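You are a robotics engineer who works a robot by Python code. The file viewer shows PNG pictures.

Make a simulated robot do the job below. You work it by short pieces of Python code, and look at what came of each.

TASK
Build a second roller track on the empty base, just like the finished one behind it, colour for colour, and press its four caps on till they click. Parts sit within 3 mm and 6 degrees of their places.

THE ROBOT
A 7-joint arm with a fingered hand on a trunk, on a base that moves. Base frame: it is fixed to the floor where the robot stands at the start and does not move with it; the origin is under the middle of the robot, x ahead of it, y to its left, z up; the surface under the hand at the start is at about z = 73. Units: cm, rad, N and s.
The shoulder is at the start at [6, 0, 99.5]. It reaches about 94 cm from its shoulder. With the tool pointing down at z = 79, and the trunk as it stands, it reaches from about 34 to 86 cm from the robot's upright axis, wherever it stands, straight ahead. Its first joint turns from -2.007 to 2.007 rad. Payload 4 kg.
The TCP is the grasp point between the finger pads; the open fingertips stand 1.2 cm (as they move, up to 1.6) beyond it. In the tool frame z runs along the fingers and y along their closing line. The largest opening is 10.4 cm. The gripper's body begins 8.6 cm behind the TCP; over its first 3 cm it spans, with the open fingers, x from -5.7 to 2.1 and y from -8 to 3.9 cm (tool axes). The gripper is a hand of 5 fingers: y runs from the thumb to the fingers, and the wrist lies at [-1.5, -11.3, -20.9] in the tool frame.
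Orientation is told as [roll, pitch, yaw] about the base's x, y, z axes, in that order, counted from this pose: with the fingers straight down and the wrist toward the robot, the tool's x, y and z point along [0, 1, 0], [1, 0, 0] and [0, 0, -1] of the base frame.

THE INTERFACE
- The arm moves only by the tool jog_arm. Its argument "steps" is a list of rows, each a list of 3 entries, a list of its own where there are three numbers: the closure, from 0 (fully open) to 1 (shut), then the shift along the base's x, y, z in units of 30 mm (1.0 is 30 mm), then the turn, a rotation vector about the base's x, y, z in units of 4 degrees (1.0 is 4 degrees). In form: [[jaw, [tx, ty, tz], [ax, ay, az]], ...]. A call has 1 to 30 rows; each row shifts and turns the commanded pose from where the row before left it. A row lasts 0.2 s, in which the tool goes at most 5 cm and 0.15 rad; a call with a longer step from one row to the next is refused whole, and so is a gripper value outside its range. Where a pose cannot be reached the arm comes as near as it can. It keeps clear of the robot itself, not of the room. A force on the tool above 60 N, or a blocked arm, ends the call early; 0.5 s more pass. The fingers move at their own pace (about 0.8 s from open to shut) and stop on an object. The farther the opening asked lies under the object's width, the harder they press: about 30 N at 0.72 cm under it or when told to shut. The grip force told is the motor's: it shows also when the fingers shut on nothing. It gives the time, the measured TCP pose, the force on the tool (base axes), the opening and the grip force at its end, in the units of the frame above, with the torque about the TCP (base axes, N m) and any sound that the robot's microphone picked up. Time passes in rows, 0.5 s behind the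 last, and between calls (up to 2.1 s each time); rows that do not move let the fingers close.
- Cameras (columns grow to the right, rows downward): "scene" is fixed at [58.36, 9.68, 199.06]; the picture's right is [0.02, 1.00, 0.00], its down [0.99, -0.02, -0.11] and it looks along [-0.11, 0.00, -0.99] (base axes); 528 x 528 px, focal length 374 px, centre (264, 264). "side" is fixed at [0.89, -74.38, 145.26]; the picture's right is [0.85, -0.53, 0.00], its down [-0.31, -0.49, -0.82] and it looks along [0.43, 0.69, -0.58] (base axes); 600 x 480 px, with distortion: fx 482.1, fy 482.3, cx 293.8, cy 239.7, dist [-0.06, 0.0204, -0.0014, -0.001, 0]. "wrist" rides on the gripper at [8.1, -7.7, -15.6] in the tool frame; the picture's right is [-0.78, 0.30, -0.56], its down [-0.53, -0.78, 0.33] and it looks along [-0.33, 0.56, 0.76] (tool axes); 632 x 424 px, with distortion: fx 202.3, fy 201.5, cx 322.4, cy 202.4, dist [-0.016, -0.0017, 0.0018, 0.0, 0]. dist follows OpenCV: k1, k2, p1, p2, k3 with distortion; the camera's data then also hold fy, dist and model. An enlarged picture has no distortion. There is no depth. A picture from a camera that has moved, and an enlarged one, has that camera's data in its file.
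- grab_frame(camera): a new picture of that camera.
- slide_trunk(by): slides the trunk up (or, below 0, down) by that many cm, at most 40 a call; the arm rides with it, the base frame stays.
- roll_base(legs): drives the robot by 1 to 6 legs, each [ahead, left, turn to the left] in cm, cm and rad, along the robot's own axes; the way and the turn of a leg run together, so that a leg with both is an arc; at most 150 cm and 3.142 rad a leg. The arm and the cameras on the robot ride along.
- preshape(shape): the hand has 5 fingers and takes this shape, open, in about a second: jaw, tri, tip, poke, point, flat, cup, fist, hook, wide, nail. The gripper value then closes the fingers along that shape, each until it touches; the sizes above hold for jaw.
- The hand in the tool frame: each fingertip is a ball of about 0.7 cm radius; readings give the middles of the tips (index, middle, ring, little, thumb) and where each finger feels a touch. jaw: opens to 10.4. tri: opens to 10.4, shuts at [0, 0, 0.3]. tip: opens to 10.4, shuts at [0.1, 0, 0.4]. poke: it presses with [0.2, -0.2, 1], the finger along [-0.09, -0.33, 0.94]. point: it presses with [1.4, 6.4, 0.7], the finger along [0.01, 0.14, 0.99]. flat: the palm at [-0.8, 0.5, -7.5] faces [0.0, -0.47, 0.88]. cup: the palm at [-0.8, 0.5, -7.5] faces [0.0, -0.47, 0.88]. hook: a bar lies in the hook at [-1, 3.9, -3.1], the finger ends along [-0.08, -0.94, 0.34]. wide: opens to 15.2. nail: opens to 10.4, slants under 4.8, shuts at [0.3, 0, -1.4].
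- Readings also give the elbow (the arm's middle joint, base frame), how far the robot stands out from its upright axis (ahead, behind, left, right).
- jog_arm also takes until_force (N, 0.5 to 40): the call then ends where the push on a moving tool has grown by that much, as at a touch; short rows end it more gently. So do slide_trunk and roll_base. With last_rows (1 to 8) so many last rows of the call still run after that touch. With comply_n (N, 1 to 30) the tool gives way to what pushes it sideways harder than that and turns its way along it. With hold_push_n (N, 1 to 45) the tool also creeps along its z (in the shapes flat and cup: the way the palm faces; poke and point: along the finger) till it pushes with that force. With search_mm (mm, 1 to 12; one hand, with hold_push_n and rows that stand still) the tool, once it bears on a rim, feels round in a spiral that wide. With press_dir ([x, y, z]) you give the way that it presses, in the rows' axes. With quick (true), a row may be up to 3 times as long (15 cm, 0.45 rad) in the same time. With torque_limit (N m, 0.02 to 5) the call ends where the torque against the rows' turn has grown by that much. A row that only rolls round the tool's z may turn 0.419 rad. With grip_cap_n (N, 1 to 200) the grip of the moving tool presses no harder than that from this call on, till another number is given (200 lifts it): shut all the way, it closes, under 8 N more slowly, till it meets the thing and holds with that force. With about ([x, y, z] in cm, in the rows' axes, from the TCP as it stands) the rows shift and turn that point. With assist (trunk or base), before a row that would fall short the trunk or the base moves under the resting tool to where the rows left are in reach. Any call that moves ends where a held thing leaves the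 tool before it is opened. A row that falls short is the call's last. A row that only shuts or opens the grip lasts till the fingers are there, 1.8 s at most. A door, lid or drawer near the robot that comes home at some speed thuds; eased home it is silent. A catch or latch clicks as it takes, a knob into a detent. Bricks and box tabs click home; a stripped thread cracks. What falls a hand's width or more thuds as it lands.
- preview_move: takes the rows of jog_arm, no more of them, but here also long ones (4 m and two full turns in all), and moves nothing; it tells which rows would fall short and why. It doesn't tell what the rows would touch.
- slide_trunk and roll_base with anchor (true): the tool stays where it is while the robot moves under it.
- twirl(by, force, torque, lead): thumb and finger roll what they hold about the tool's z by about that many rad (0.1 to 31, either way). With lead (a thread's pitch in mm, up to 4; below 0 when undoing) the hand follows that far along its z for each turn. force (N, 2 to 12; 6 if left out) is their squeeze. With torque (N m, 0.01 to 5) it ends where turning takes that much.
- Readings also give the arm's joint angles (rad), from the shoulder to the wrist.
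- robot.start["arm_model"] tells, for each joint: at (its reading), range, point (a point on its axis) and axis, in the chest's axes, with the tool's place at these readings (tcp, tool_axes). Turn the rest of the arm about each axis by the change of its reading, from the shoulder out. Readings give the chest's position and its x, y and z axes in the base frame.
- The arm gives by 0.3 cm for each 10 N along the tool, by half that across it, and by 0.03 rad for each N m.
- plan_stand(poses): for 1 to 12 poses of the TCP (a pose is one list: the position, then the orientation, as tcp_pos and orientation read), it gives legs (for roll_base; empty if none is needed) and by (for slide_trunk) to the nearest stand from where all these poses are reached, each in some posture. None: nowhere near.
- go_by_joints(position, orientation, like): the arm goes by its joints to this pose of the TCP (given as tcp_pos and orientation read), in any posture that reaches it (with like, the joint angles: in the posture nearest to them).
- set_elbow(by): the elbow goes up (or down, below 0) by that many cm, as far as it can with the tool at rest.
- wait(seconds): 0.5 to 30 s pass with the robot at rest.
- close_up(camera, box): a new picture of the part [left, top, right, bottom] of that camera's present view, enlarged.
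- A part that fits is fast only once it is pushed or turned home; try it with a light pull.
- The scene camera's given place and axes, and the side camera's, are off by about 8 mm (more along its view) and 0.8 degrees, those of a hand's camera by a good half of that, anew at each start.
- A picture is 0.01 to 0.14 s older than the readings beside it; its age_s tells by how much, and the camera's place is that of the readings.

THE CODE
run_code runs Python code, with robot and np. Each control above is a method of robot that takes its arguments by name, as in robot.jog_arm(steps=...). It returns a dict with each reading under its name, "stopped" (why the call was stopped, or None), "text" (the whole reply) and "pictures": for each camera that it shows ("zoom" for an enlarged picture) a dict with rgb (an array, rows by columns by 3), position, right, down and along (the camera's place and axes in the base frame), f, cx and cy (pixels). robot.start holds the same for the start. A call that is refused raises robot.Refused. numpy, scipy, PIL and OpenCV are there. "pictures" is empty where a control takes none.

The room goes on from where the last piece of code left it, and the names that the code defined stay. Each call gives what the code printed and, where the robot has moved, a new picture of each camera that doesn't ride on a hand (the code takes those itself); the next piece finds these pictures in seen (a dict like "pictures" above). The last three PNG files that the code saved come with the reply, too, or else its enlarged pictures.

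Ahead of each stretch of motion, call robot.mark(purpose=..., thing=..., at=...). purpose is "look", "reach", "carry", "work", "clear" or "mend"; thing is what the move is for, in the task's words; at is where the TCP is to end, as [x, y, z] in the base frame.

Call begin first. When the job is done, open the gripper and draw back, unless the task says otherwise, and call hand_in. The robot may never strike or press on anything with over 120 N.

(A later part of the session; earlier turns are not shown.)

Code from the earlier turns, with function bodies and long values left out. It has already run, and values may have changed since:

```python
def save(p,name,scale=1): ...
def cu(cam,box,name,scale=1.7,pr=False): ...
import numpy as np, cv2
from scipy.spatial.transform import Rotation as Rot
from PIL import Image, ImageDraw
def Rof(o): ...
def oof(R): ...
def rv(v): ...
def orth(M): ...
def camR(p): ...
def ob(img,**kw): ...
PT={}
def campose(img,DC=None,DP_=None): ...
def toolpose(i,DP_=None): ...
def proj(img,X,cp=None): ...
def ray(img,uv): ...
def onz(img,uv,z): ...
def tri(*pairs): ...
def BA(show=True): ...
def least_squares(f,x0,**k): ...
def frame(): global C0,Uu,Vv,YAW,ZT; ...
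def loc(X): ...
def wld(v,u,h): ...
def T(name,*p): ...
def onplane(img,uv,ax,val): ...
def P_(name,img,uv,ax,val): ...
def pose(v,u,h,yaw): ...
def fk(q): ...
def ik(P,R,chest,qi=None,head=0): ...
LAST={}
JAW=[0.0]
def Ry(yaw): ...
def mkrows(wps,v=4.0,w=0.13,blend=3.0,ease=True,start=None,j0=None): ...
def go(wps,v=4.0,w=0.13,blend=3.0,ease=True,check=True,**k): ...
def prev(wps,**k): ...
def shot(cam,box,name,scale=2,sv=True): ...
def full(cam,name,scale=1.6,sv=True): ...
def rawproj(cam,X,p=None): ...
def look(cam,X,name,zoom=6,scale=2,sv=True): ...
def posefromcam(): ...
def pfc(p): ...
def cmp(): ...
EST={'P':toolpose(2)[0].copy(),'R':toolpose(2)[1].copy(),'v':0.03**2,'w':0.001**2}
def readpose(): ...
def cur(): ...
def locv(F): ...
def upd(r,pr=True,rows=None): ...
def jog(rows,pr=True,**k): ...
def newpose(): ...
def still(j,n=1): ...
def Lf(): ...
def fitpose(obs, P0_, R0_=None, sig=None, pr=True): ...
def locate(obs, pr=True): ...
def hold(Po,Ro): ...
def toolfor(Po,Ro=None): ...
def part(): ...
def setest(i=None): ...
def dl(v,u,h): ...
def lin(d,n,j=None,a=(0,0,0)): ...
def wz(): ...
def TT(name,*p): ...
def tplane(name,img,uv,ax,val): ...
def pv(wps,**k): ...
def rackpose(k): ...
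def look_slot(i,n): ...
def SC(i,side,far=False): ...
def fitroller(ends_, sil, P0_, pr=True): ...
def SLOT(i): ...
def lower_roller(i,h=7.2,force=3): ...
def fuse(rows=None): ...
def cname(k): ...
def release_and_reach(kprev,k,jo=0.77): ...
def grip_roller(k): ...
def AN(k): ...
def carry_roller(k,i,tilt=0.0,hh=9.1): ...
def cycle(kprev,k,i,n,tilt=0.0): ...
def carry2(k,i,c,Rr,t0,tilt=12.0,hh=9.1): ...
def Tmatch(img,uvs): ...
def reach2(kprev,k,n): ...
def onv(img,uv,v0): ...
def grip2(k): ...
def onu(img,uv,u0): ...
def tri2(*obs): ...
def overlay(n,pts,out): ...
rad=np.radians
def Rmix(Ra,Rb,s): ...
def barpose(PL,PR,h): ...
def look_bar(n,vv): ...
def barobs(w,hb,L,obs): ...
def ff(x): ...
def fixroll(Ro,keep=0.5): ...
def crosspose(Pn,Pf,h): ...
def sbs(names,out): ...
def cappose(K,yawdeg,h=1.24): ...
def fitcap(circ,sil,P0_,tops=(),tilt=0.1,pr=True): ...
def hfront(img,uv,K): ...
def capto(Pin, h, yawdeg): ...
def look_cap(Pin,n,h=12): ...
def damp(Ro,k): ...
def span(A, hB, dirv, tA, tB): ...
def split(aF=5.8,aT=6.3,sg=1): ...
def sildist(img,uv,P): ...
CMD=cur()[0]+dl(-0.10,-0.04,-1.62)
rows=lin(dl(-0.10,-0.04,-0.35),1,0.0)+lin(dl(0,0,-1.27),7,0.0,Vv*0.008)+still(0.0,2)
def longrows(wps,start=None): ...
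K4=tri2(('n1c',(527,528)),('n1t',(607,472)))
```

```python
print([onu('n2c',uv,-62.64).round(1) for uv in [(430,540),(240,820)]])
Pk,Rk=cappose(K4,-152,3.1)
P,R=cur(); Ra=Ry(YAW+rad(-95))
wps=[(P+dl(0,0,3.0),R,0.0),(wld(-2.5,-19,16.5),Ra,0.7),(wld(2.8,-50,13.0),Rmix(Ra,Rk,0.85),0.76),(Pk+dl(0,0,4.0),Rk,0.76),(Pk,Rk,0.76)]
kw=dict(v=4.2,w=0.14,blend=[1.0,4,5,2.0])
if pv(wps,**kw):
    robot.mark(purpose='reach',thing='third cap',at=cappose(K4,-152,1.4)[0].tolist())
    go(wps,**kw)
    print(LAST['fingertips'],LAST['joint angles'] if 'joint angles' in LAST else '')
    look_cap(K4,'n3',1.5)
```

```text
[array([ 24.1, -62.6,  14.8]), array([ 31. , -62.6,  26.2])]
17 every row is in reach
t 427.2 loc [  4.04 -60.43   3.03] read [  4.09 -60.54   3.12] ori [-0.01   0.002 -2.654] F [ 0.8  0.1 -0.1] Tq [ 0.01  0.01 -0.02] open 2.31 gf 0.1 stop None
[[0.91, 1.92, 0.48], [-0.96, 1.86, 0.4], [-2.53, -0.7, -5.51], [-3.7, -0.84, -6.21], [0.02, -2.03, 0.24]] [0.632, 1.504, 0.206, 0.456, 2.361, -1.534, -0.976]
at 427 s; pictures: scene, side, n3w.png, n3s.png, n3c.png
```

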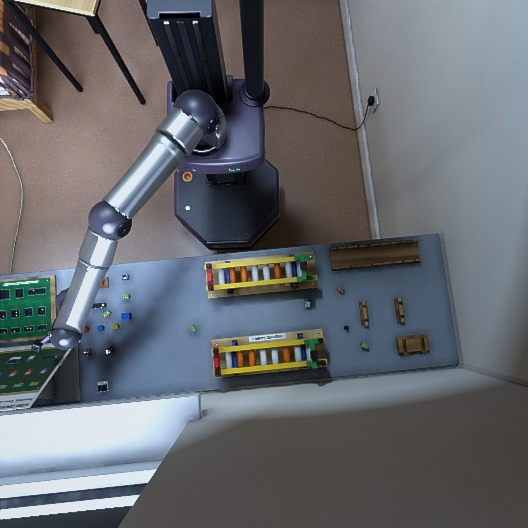

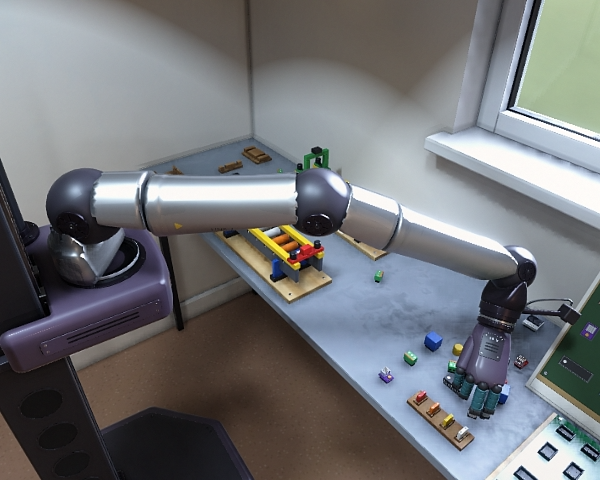

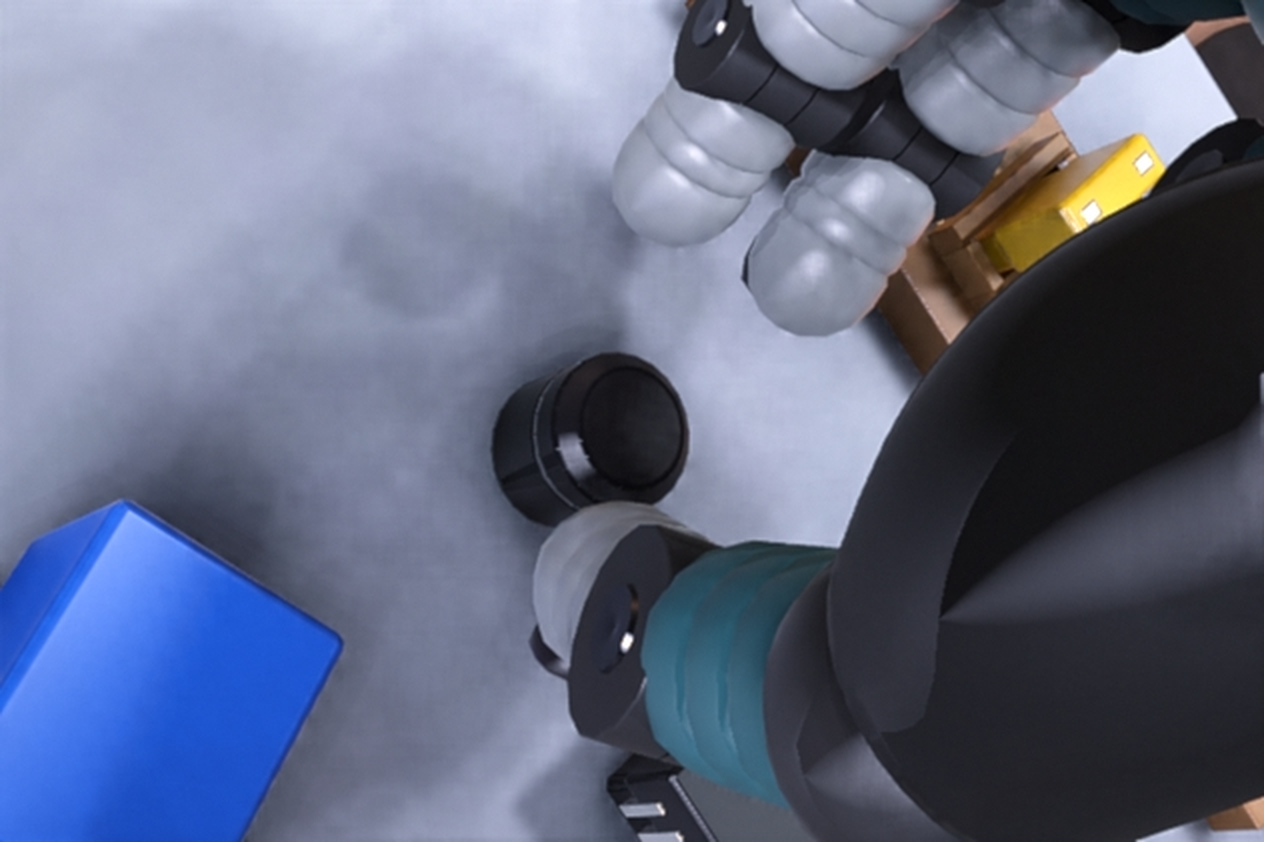

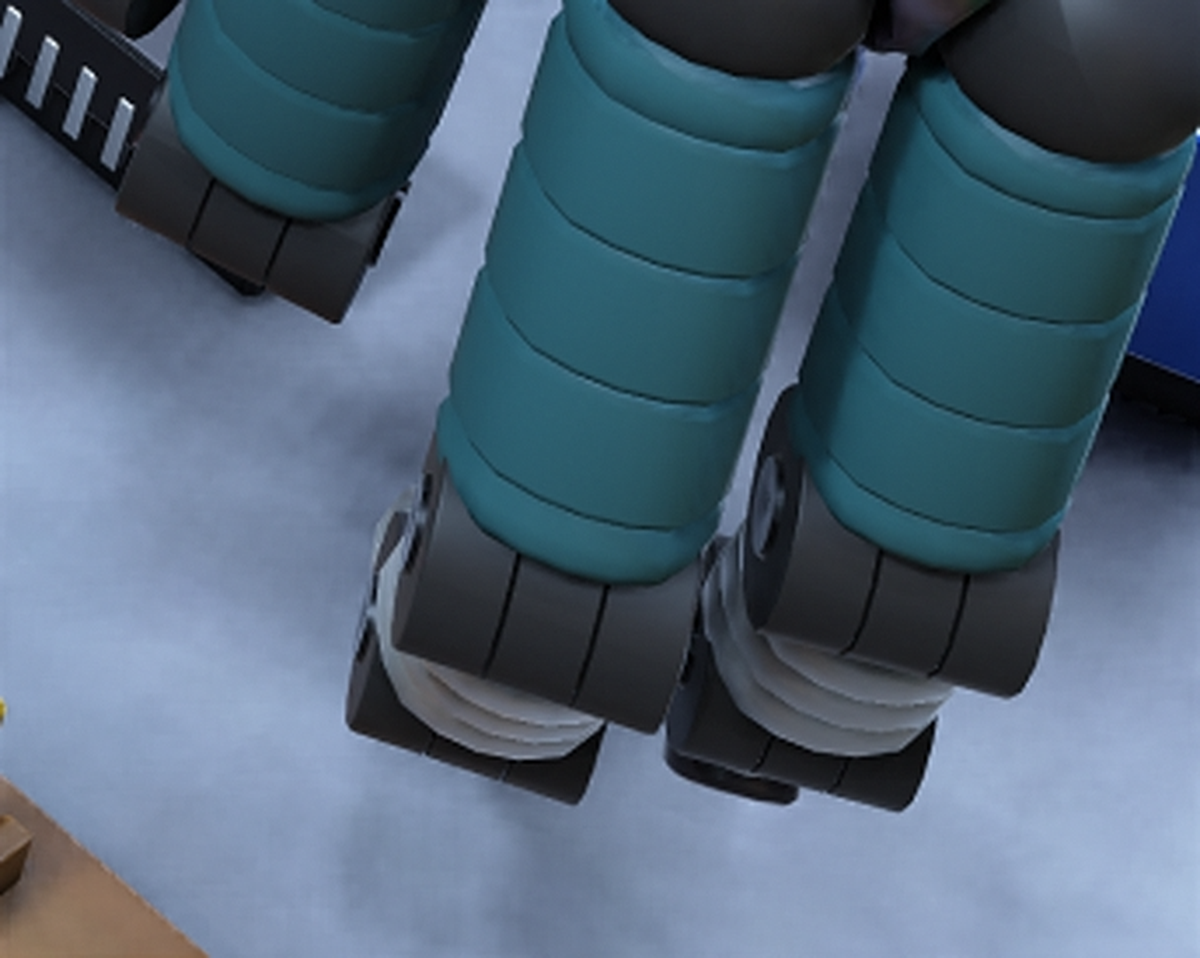

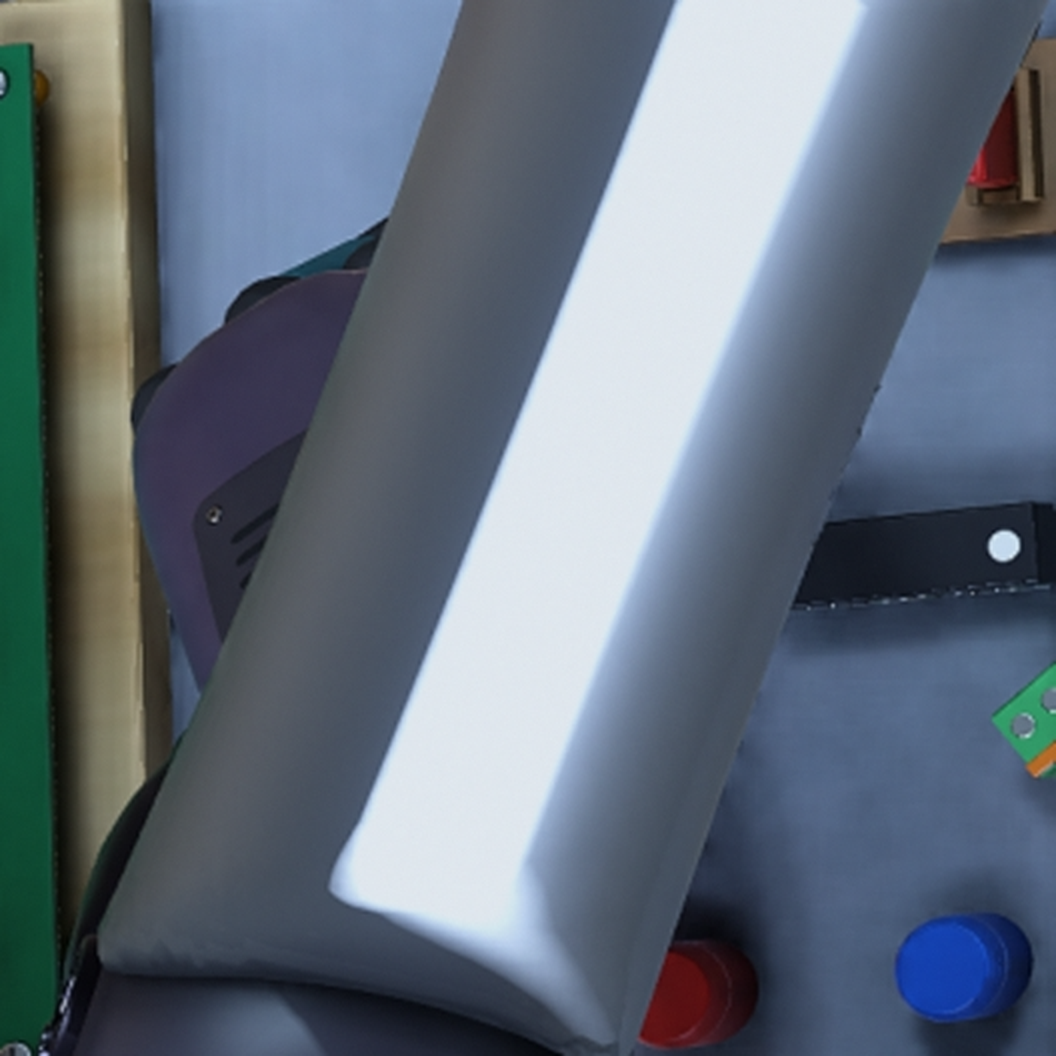

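```python
Kw=onz('n3w',(632,427),ZT+1.48); print(loc(Kw).round(2),loc(K4).round(2))
print('relay corner',loc(onz('n3w',(342,643),ZT+2.88)).round(2),loc(onz('n3w',(126,501),ZT+2.9)).round(2),'fuse',loc(onz('n3w',(1091,212),ZT+2.59)).round(2))
look('scene',wld(0,14.5,11),'n4c',12)
look('scene',PT['cap3'],'n4d',6)
look('scene',wld(0,0,9),'n4a',4)
```

```text
[  4.05 -60.23   1.48] [  4.01 -60.25   1.46]
relay corner [  8.28 -60.66   2.88] [  9.09 -62.6    2.9 ] fuse [ -1.98 -58.94   2.59]
at 427 s; pictures: n4c.png, n4d.png, n4a.png
```

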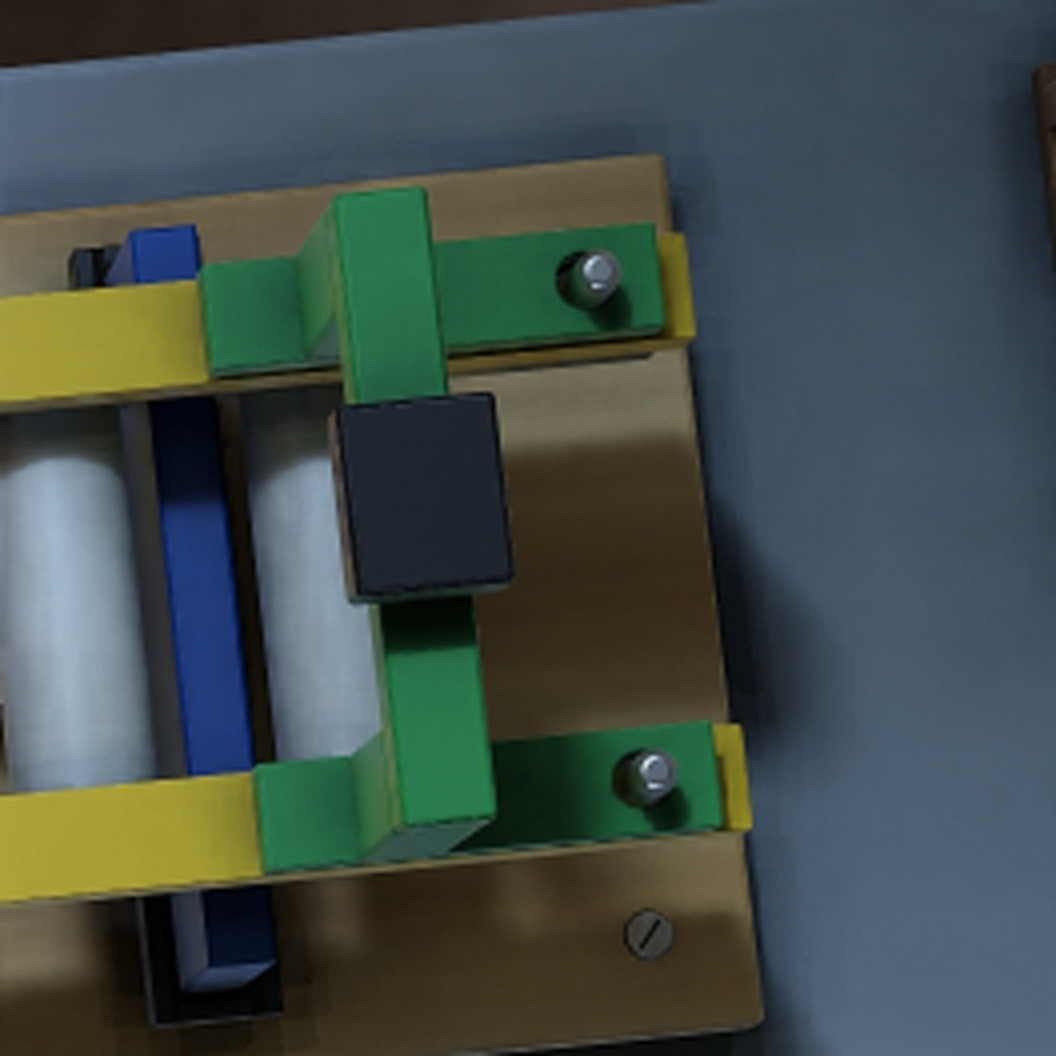

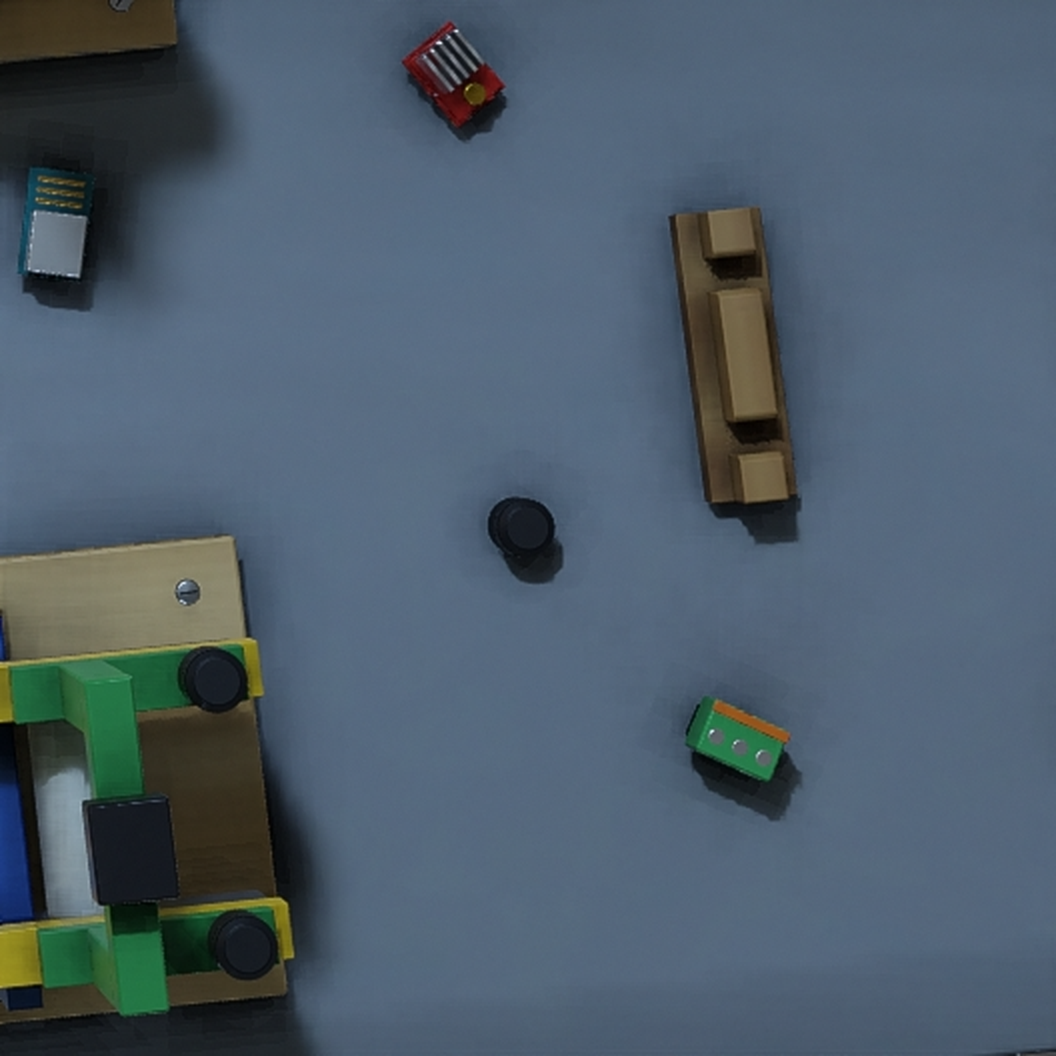

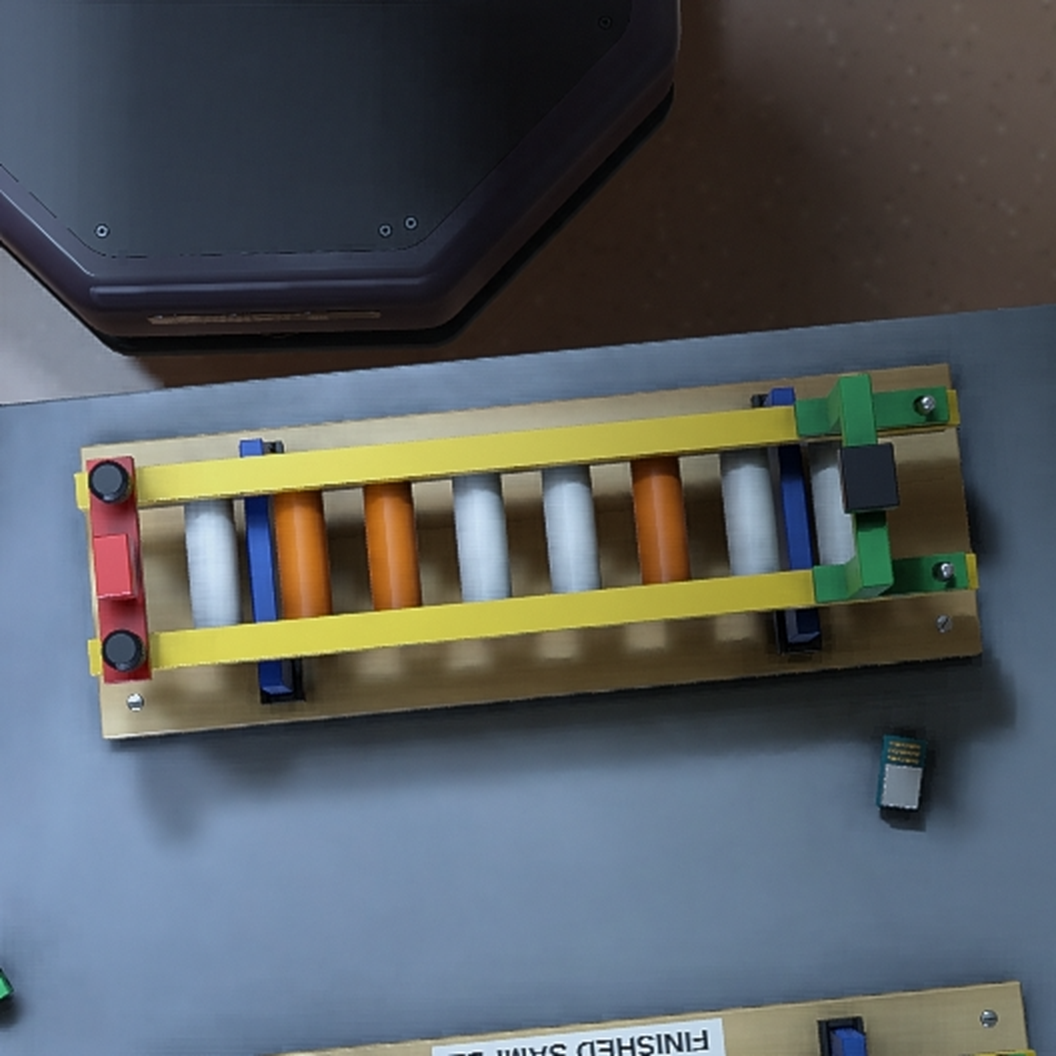

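```python
PnL=onz('n4c',(598,271),ZT+11.04); PfL=onz('n4c',(655,770),ZT+11.04); print(loc(PnL).round(2),loc(PfL).round(2))
print('box',[loc(onz('n4c',uv,ZT+16.6)).round(2) for uv in [(338,407),(494,393),(512,580),(357,594)]])
print('beam',[loc(onz('n4c',uv,ZT+15.4)).round(2) for uv in [(335,197),(427,187),(494,815),(402,824)]])
K3=onz('n4d',(526,526),ZT+1.48); print('cap3',loc(K3).round(2))
Pk,Rk=cappose((Kw+K4)/2,-152,1.40)
rows=mkrows([(Pk+dl(0,0,0.9),Rk,0.76),(Pk,Rk,0.76)],v=0.7,blend=0.3,ease=False)+still(1.0,1)
robot.mark(purpose='reach',thing='third cap',at=Pk.tolist())
jog(rows,grip_cap_n=8); print(LAST['fingertips'])
P,R=cur(); hold(np.array([*(P+R@np.array([0.02,0.0,0]))[:2],ZT]),Lf())
ok=LAST['opening']>0.3 and LAST['finger_force']>5
Ph,Rh=capto(PfL,11.65,-195)
wps=[(P+dl(0,0,5),R,1.0),(wld(6.5,-45,15),Rmix(R,Rh,0.2),1.0),(wld(8.5,-20,20),Rmix(R,Rh,0.55),1.0),(wld(8.5,13,20.5),Rh,1.0),(wld(6.5,18.5,17),Rh,1.0),(Ph+dl(0.3,0.7,1.2),Rh,1.0),(Ph,Rh,1.0)]
kw=dict(v=4.2,w=0.12,blend=[2,6,6,3,2,0.7])
if ok and pv(wps,**kw):
    robot.mark(purpose='carry',thing='third cap',at=capto(PfL,10.27,-195)[0].tolist())
    go(wps,**kw)
    X=wld(3.35,15.95,12); look('wrist',X,'n5w',5); look('side',X,'n5s',13); look('scene',X+dl(2,0,3),'n5c',8)
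```

```text
[-3.27 15.93 11.04] [ 3.26 15.93 11.04]
box [array([-1.17, 11.73, 16.6 ]), array([-1.16, 13.66, 16.6 ]), array([ 1.17, 13.63, 16.6 ]), array([ 1.16, 11.71, 16.6 ])]
beam [array([-3.95, 12.12, 15.4 ]), array([-3.97, 13.28, 15.4 ]), array([ 3.95, 13.24, 15.4 ]), array([ 3.95, 12.09, 15.4 ])]
cap3 [20.34 26.45  1.48]
t 429.8 loc [  4.05 -60.15   1.42] read [  4.05 -60.18   1.52] ori [ 0.     0.003 -2.653] F [-0.4 -0.4  0.2] Tq [ 0.    0.01 -0.03] open 0.94 gf 7.6 stop None
    touch: [[0.63, 0.87, 0.38], [-0.49, 0.65, 0.32], -, -, [0.02, -0.48, 0.33]]
[[0.9, 1.29, 0.42], [-0.86, 1.14, 0.33], [-2.51, -0.73, -6.27], [-3.58, -0.65, -6.84], [0.01, -1.16, 0.35]]
in tool [0.02 0.   1.42]
25 every row is in reach
t 436.1 loc [ 3.33 16.   13.17] read [ 3.31 15.9  13.34] ori [0.002 0.001 2.882] F [-0.6 -1.1  0.6] Tq [-0.03  0.03  0.03] open 0.93 gf 8.3 stop None
    touch: [[0.61, 0.89, 0.42], [-0.53, 0.66, 0.28], -, -, [0.17, -0.52, 0.26]]
at 436 s; pictures: scene, side, n5w.png, n5s.png, n5c.png
```

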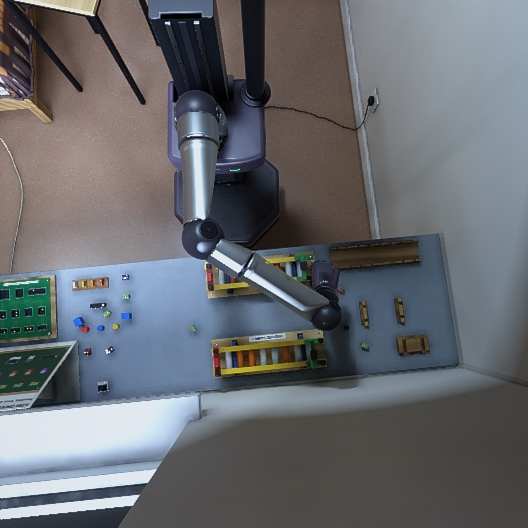

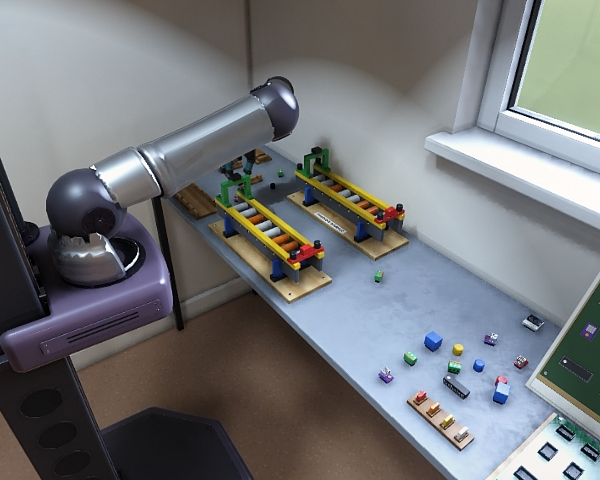

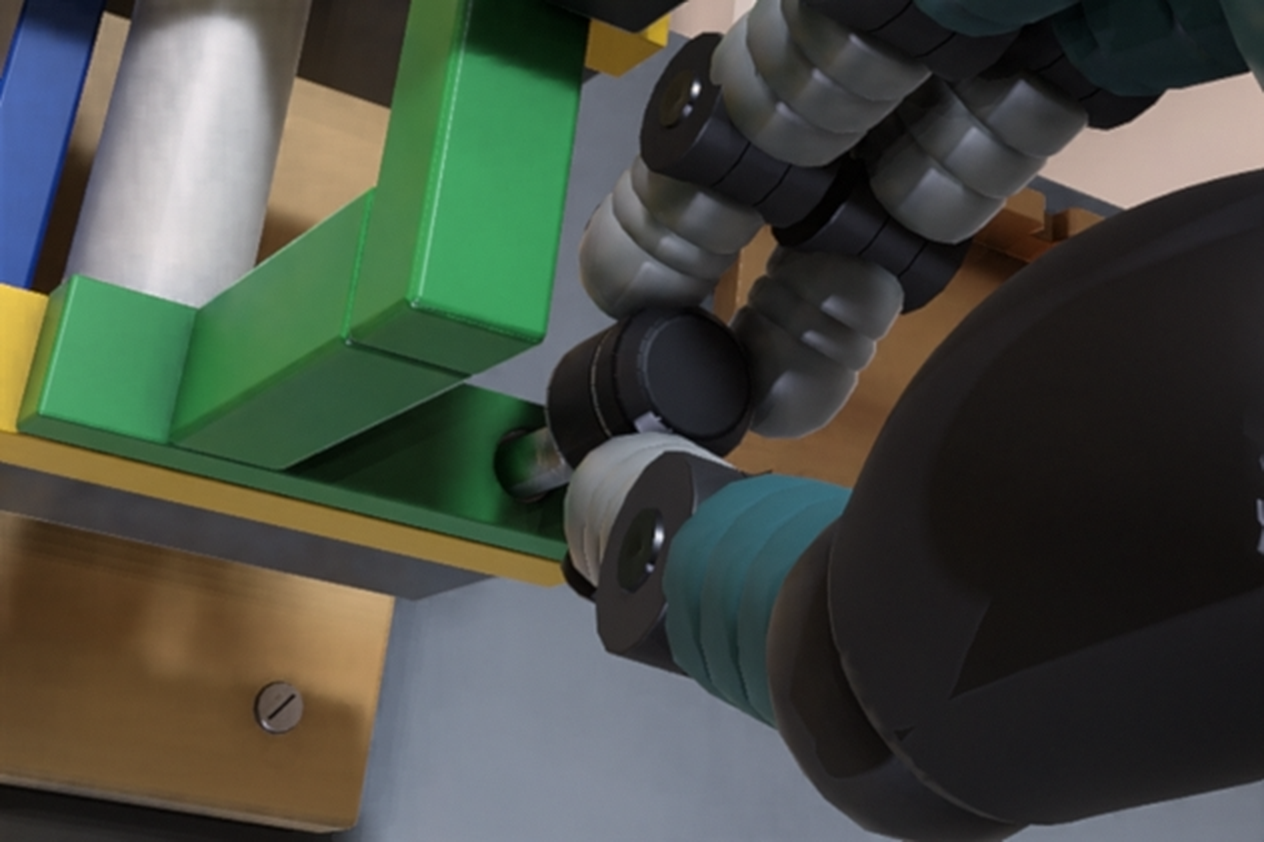

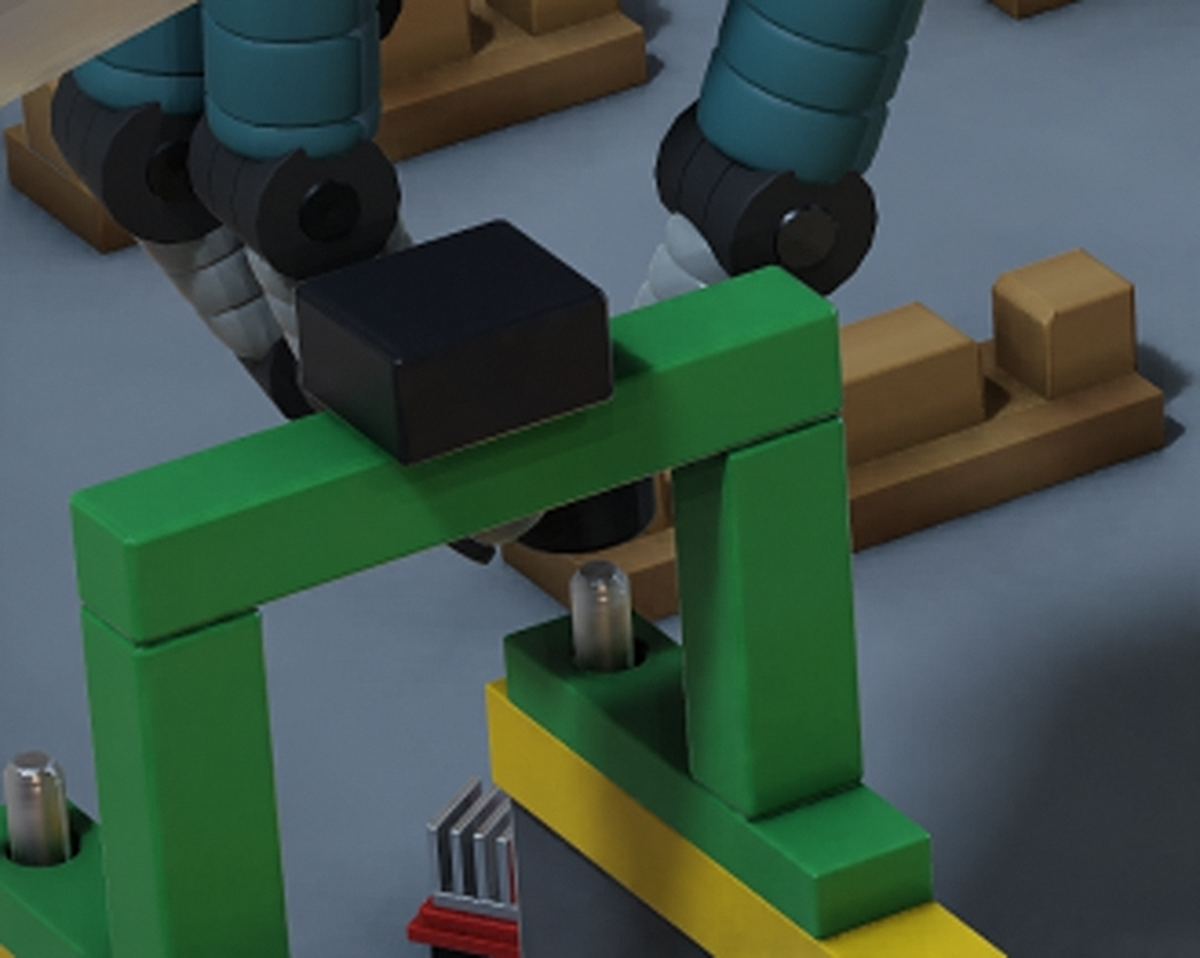

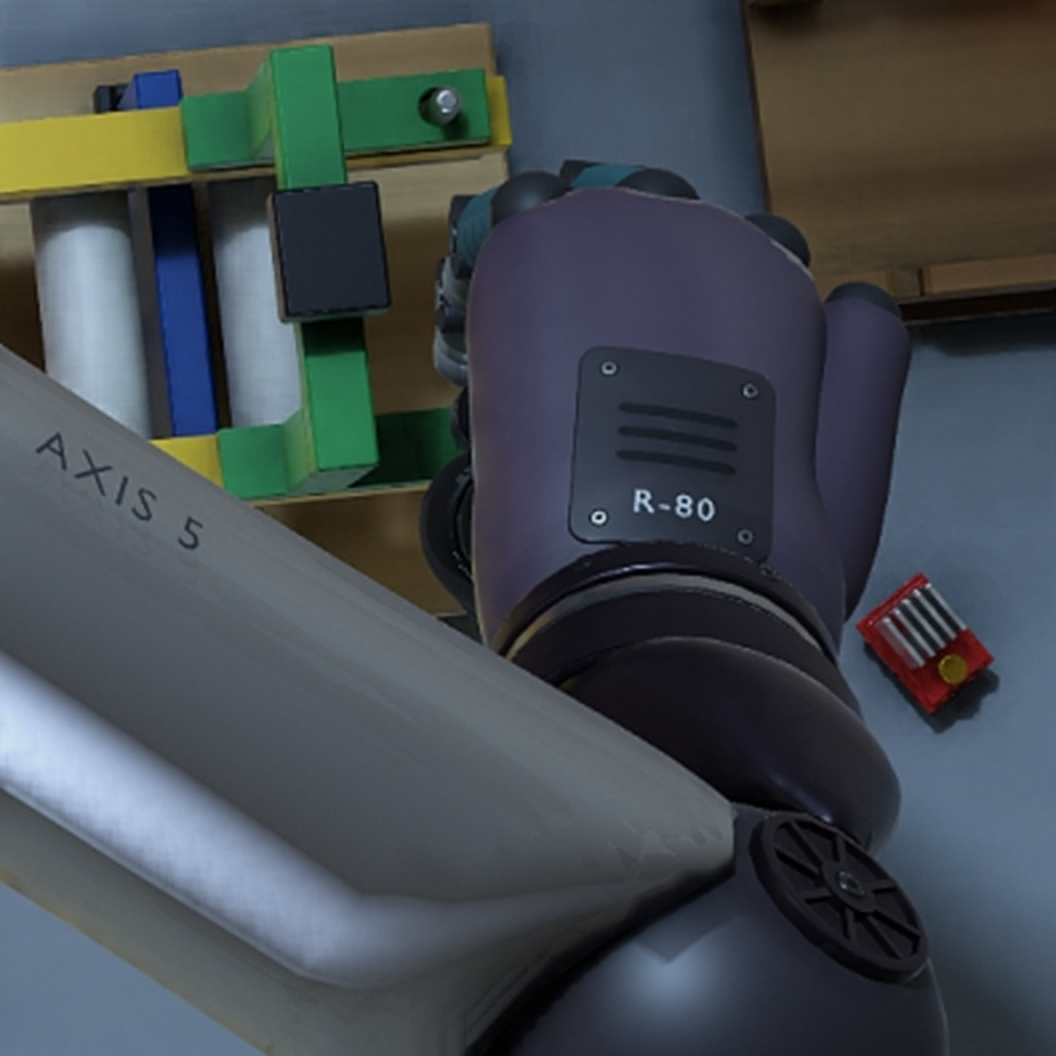

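```python
locate(Tmatch('n5c',[(609,368),(750,390),(599,517),(745,537)])+[('n5w','b_fl',(279,707)),('n5w',wld(3.95,13.24,15.4),(543,340)),('n5w',wld(3.95,12.09,15.4),(412,301))])
Pc,Rc=part()
look('wrist',Pc+[0,0,0.3],'n6w',11)
look('side',wld(3.3,15.95,11.5),'n6s',24)
for n in ('n6w','n6s'):
    im=np.array(Image.open(n+'.png').convert('RGB')).astype(float)/255
    Image.fromarray((im**0.6*255).astype(np.uint8)).save(n+'.png')
```

```text
hand [ 3.32 16.06 13.06] moved [-0.02  0.07 -0.11] [ 0.0002 -0.0001  0.0006] res [-1.  0. -1.  1. -1.  1. -0. -0.  2. -1.  1.  1. -4. -0.]
at 436 s; pictures: n6w.png, n6s.png
```

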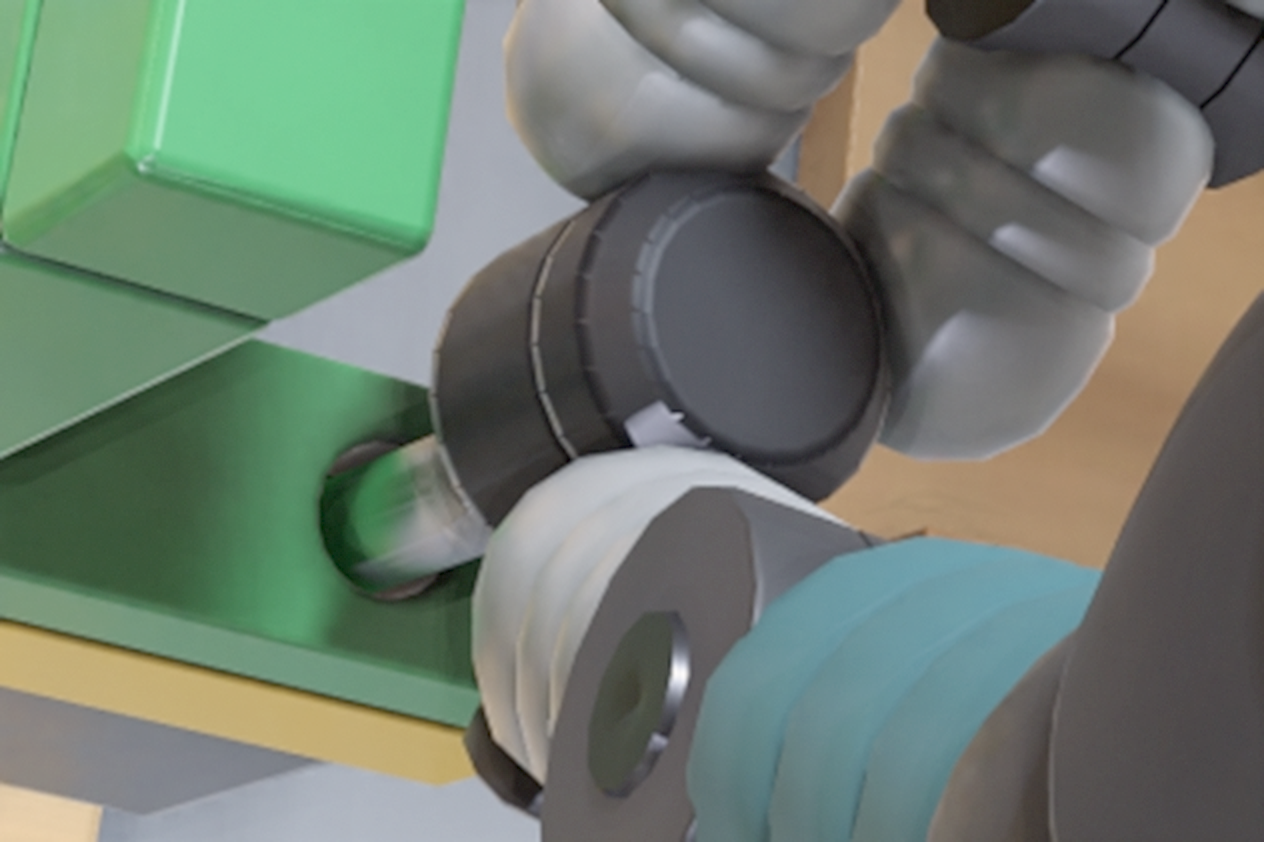

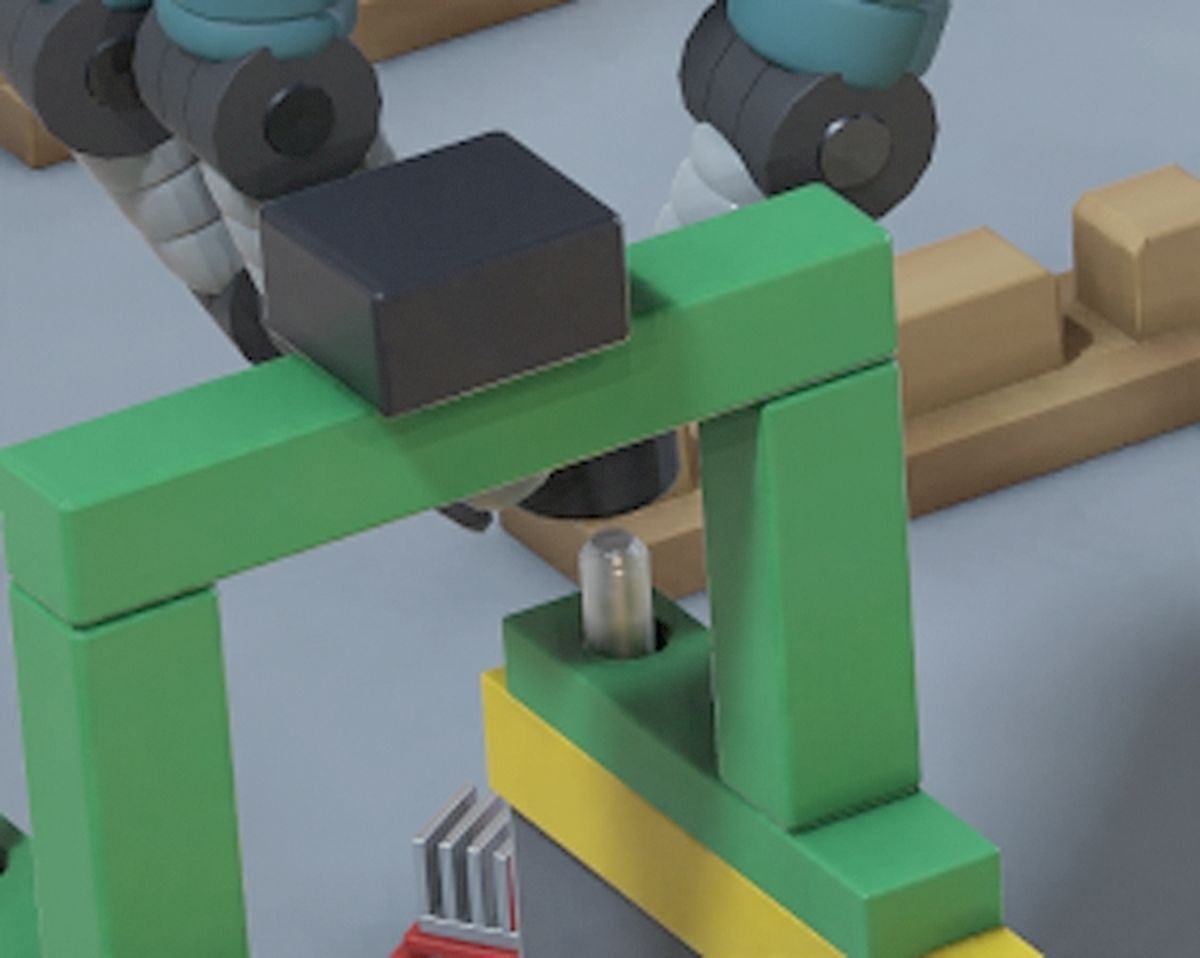

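```python
PfL=tri2(('n4c',(655,770)),('n6s',(614,541)))
print([sildist('n6w',uv,PfL) for uv in [(420,441),(460,564)]],[sildist('n6s',uv,PfL) for uv in [(581,600),(653,600)]])
Pc,Rc=fitcap(circ=[('n6w',(432,395),0.8,0),('n6w',(446,312),0.8,0),('n6w',(458,485),0.8,0),('n6w',(534,320),0.8,0.91),('n6w',(555,245),0.8,0.91),('n6w',(562,440),0.8,0.91),
 ('n6w',(645,310),0.56,1.5),('n6w',(880,335),0.56,1.5),('n6w',(750,184),0.56,1.5),('n6w',(780,461),0.56,1.5),('n6s',(590,518),0.8,0),('n6s',(650,505),0.8,0),('n6s',(540,514),0.8,0)],sil=[('n6s',(678,450)),('n6w',(520,245))],P0_=Pc)
P,R=cur(); print(R.T@(Pc-P))
```

```text
[ 3.26 15.93 11.03] res [[-0.0, 0.0], [-0.0, -0.0]]
[(0.29, array([ 0.84,  0.55, -0.  ])), (-0.31, array([ 0.87,  0.5 , -0.  ]))] [(0.32, array([ 0.87, -0.49,  0.  ])), (-0.31, array([ 0.87, -0.49,  0.  ]))]
cap bottom [ 3.07 15.95 11.77] tilt v,u [ 1.7 -1.1] sd [0.02 0.02 0.02] [1.1 1.2] res [ 0.4  0.6  0.3 -0.3 -0.  -0.3  0.8  0.8  1.8  1.2 -0.4  0.2 -0.1 -0.5 -0.7]
[0.17418747 0.20979044 1.29039955]
at 436 s; pictures: none, as the robot has not moved
```

```python
hold(Pc,damp(Rc,0.6))
P1,R1=capto(PfL,11.35,-195); P2,_=capto(PfL,10.24,-195)
rows=mkrows([(P1,R1,1.0)],v=0.4,ease=False)+lin(P2-P1,4,1.0)
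jog(rows,until_force=3)
print('cap bottom',loc(part()[0]).round(2))
look('wrist',wld(3.3,15.95,10.8),'n7w',6); look('side',wld(3.3,15.95,11.5),'n7s',16)
```

```text
in tool [0.17 0.21 1.29]
t 437.7 loc [ 3.53 16.08 11.56] read [ 3.55 15.93 11.74] ori [ 0.023 -0.006  2.88 ] F [-0.5  0.7  1.7] Tq [-0.02  0.01 -0.03] open 1.03 gf 5.8 stop None
    touch: [[0.63, 0.81, 0.32], [-0.52, 0.57, 0.38], -, -, [0.15, -0.61, 0.28]]
cap bottom [ 3.27 15.94 10.28]
at 438 s; pictures: scene, side, n7w.png, n7s.png
```

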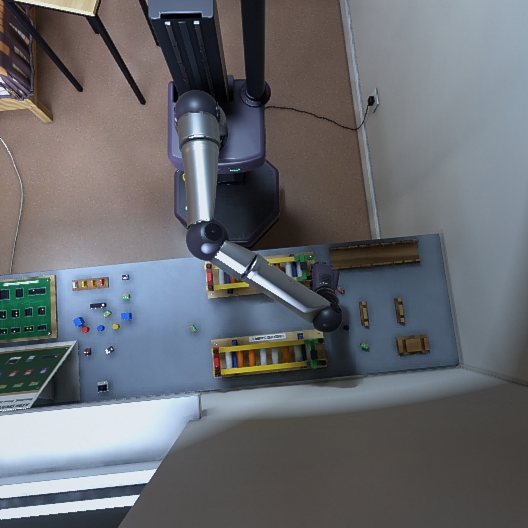

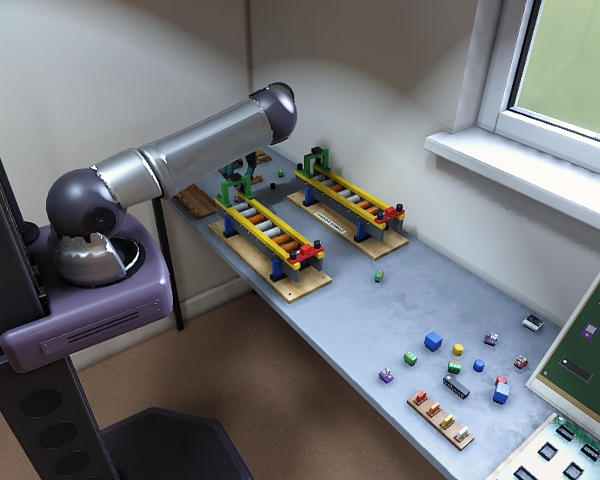

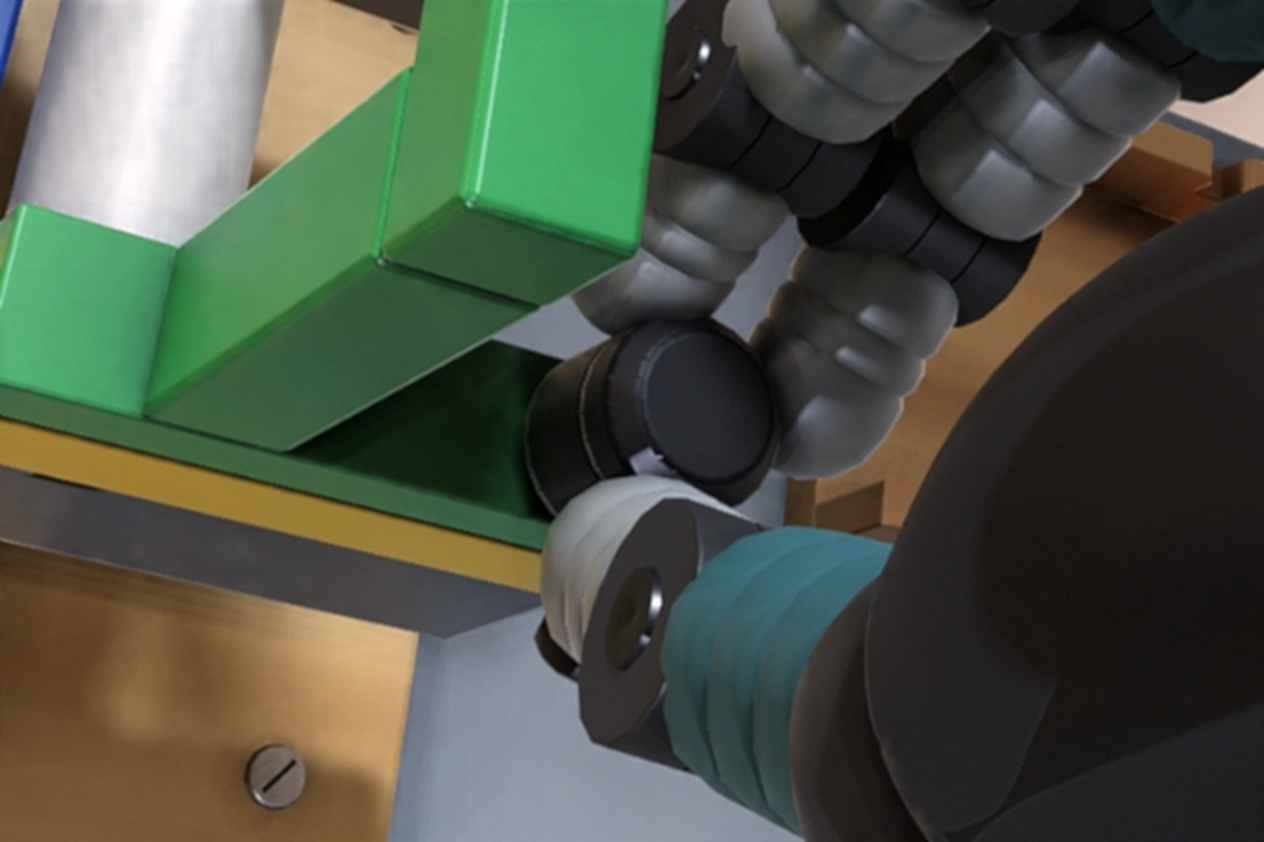

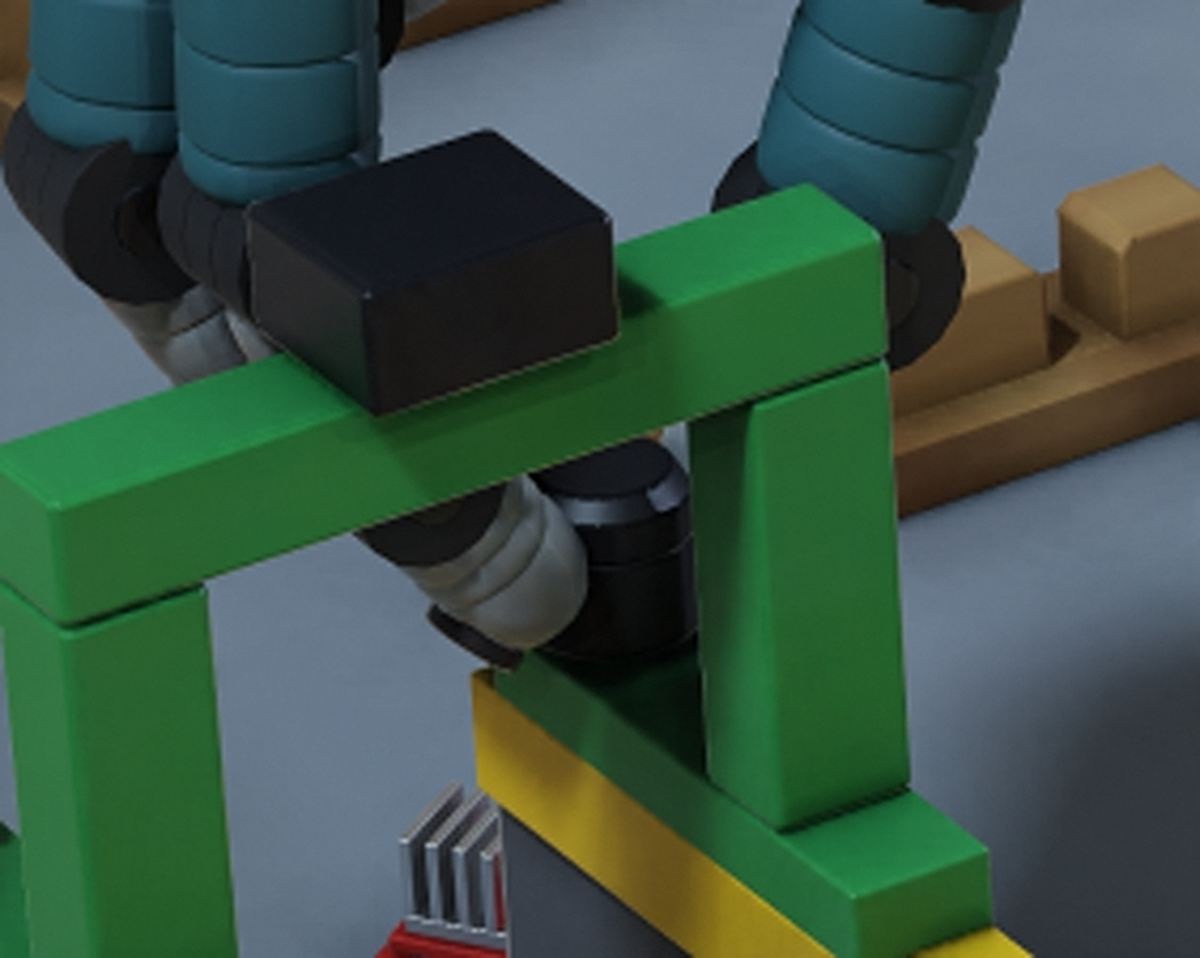

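```python
P,R=cur(); Pk,Rk=cappose(K3,-135,3.1)
wps=[(P+dl(0,0.1,2.6),R,0.76),(wld(7,21,15),Rmix(R,Rk,0.15),0.76),(wld(17.5,26,11),Rmix(R,Rk,0.9),0.76),(Pk+dl(0,0,3.0),Rk,0.76),(Pk,Rk,0.76)]
kw=dict(v=3.8,w=0.13,blend=[0.8,3,3,1.5])
rows=still(0.78,1)+mkrows(wps,j0=0.78,**kw)
t=robot.preview_move(steps=rows)['text']; print(len(rows),t[:200])
if t.startswith('every row'):
    robot.mark(purpose='clear',thing='third cap',at=wps[0][0].tolist())
    robot.mark(purpose='reach',thing='last cap',at=cappose(K3,-135,1.4)[0].tolist())
    jog(rows); print(LAST['elbow'],loc(np.array(LAST['elbow'])).round(0),LAST['joint angles'])
    look('wrist',K3,'o1w',5); look('side',wld(0,14.5,12),'o1l',8); look('scene',wld(0,14.5,11),'o1c',12)
```

```text
14 would fall short: row 5, 6, 7, 8, 9, 10, 11, 12 (row 5: joint 6 at its end (1 is at the shoulder); short by 0.5 cm and 0.017 rad; no clear posture reaches the last pose from here; it does with the bas
at 438 s; pictures: scene, side
```

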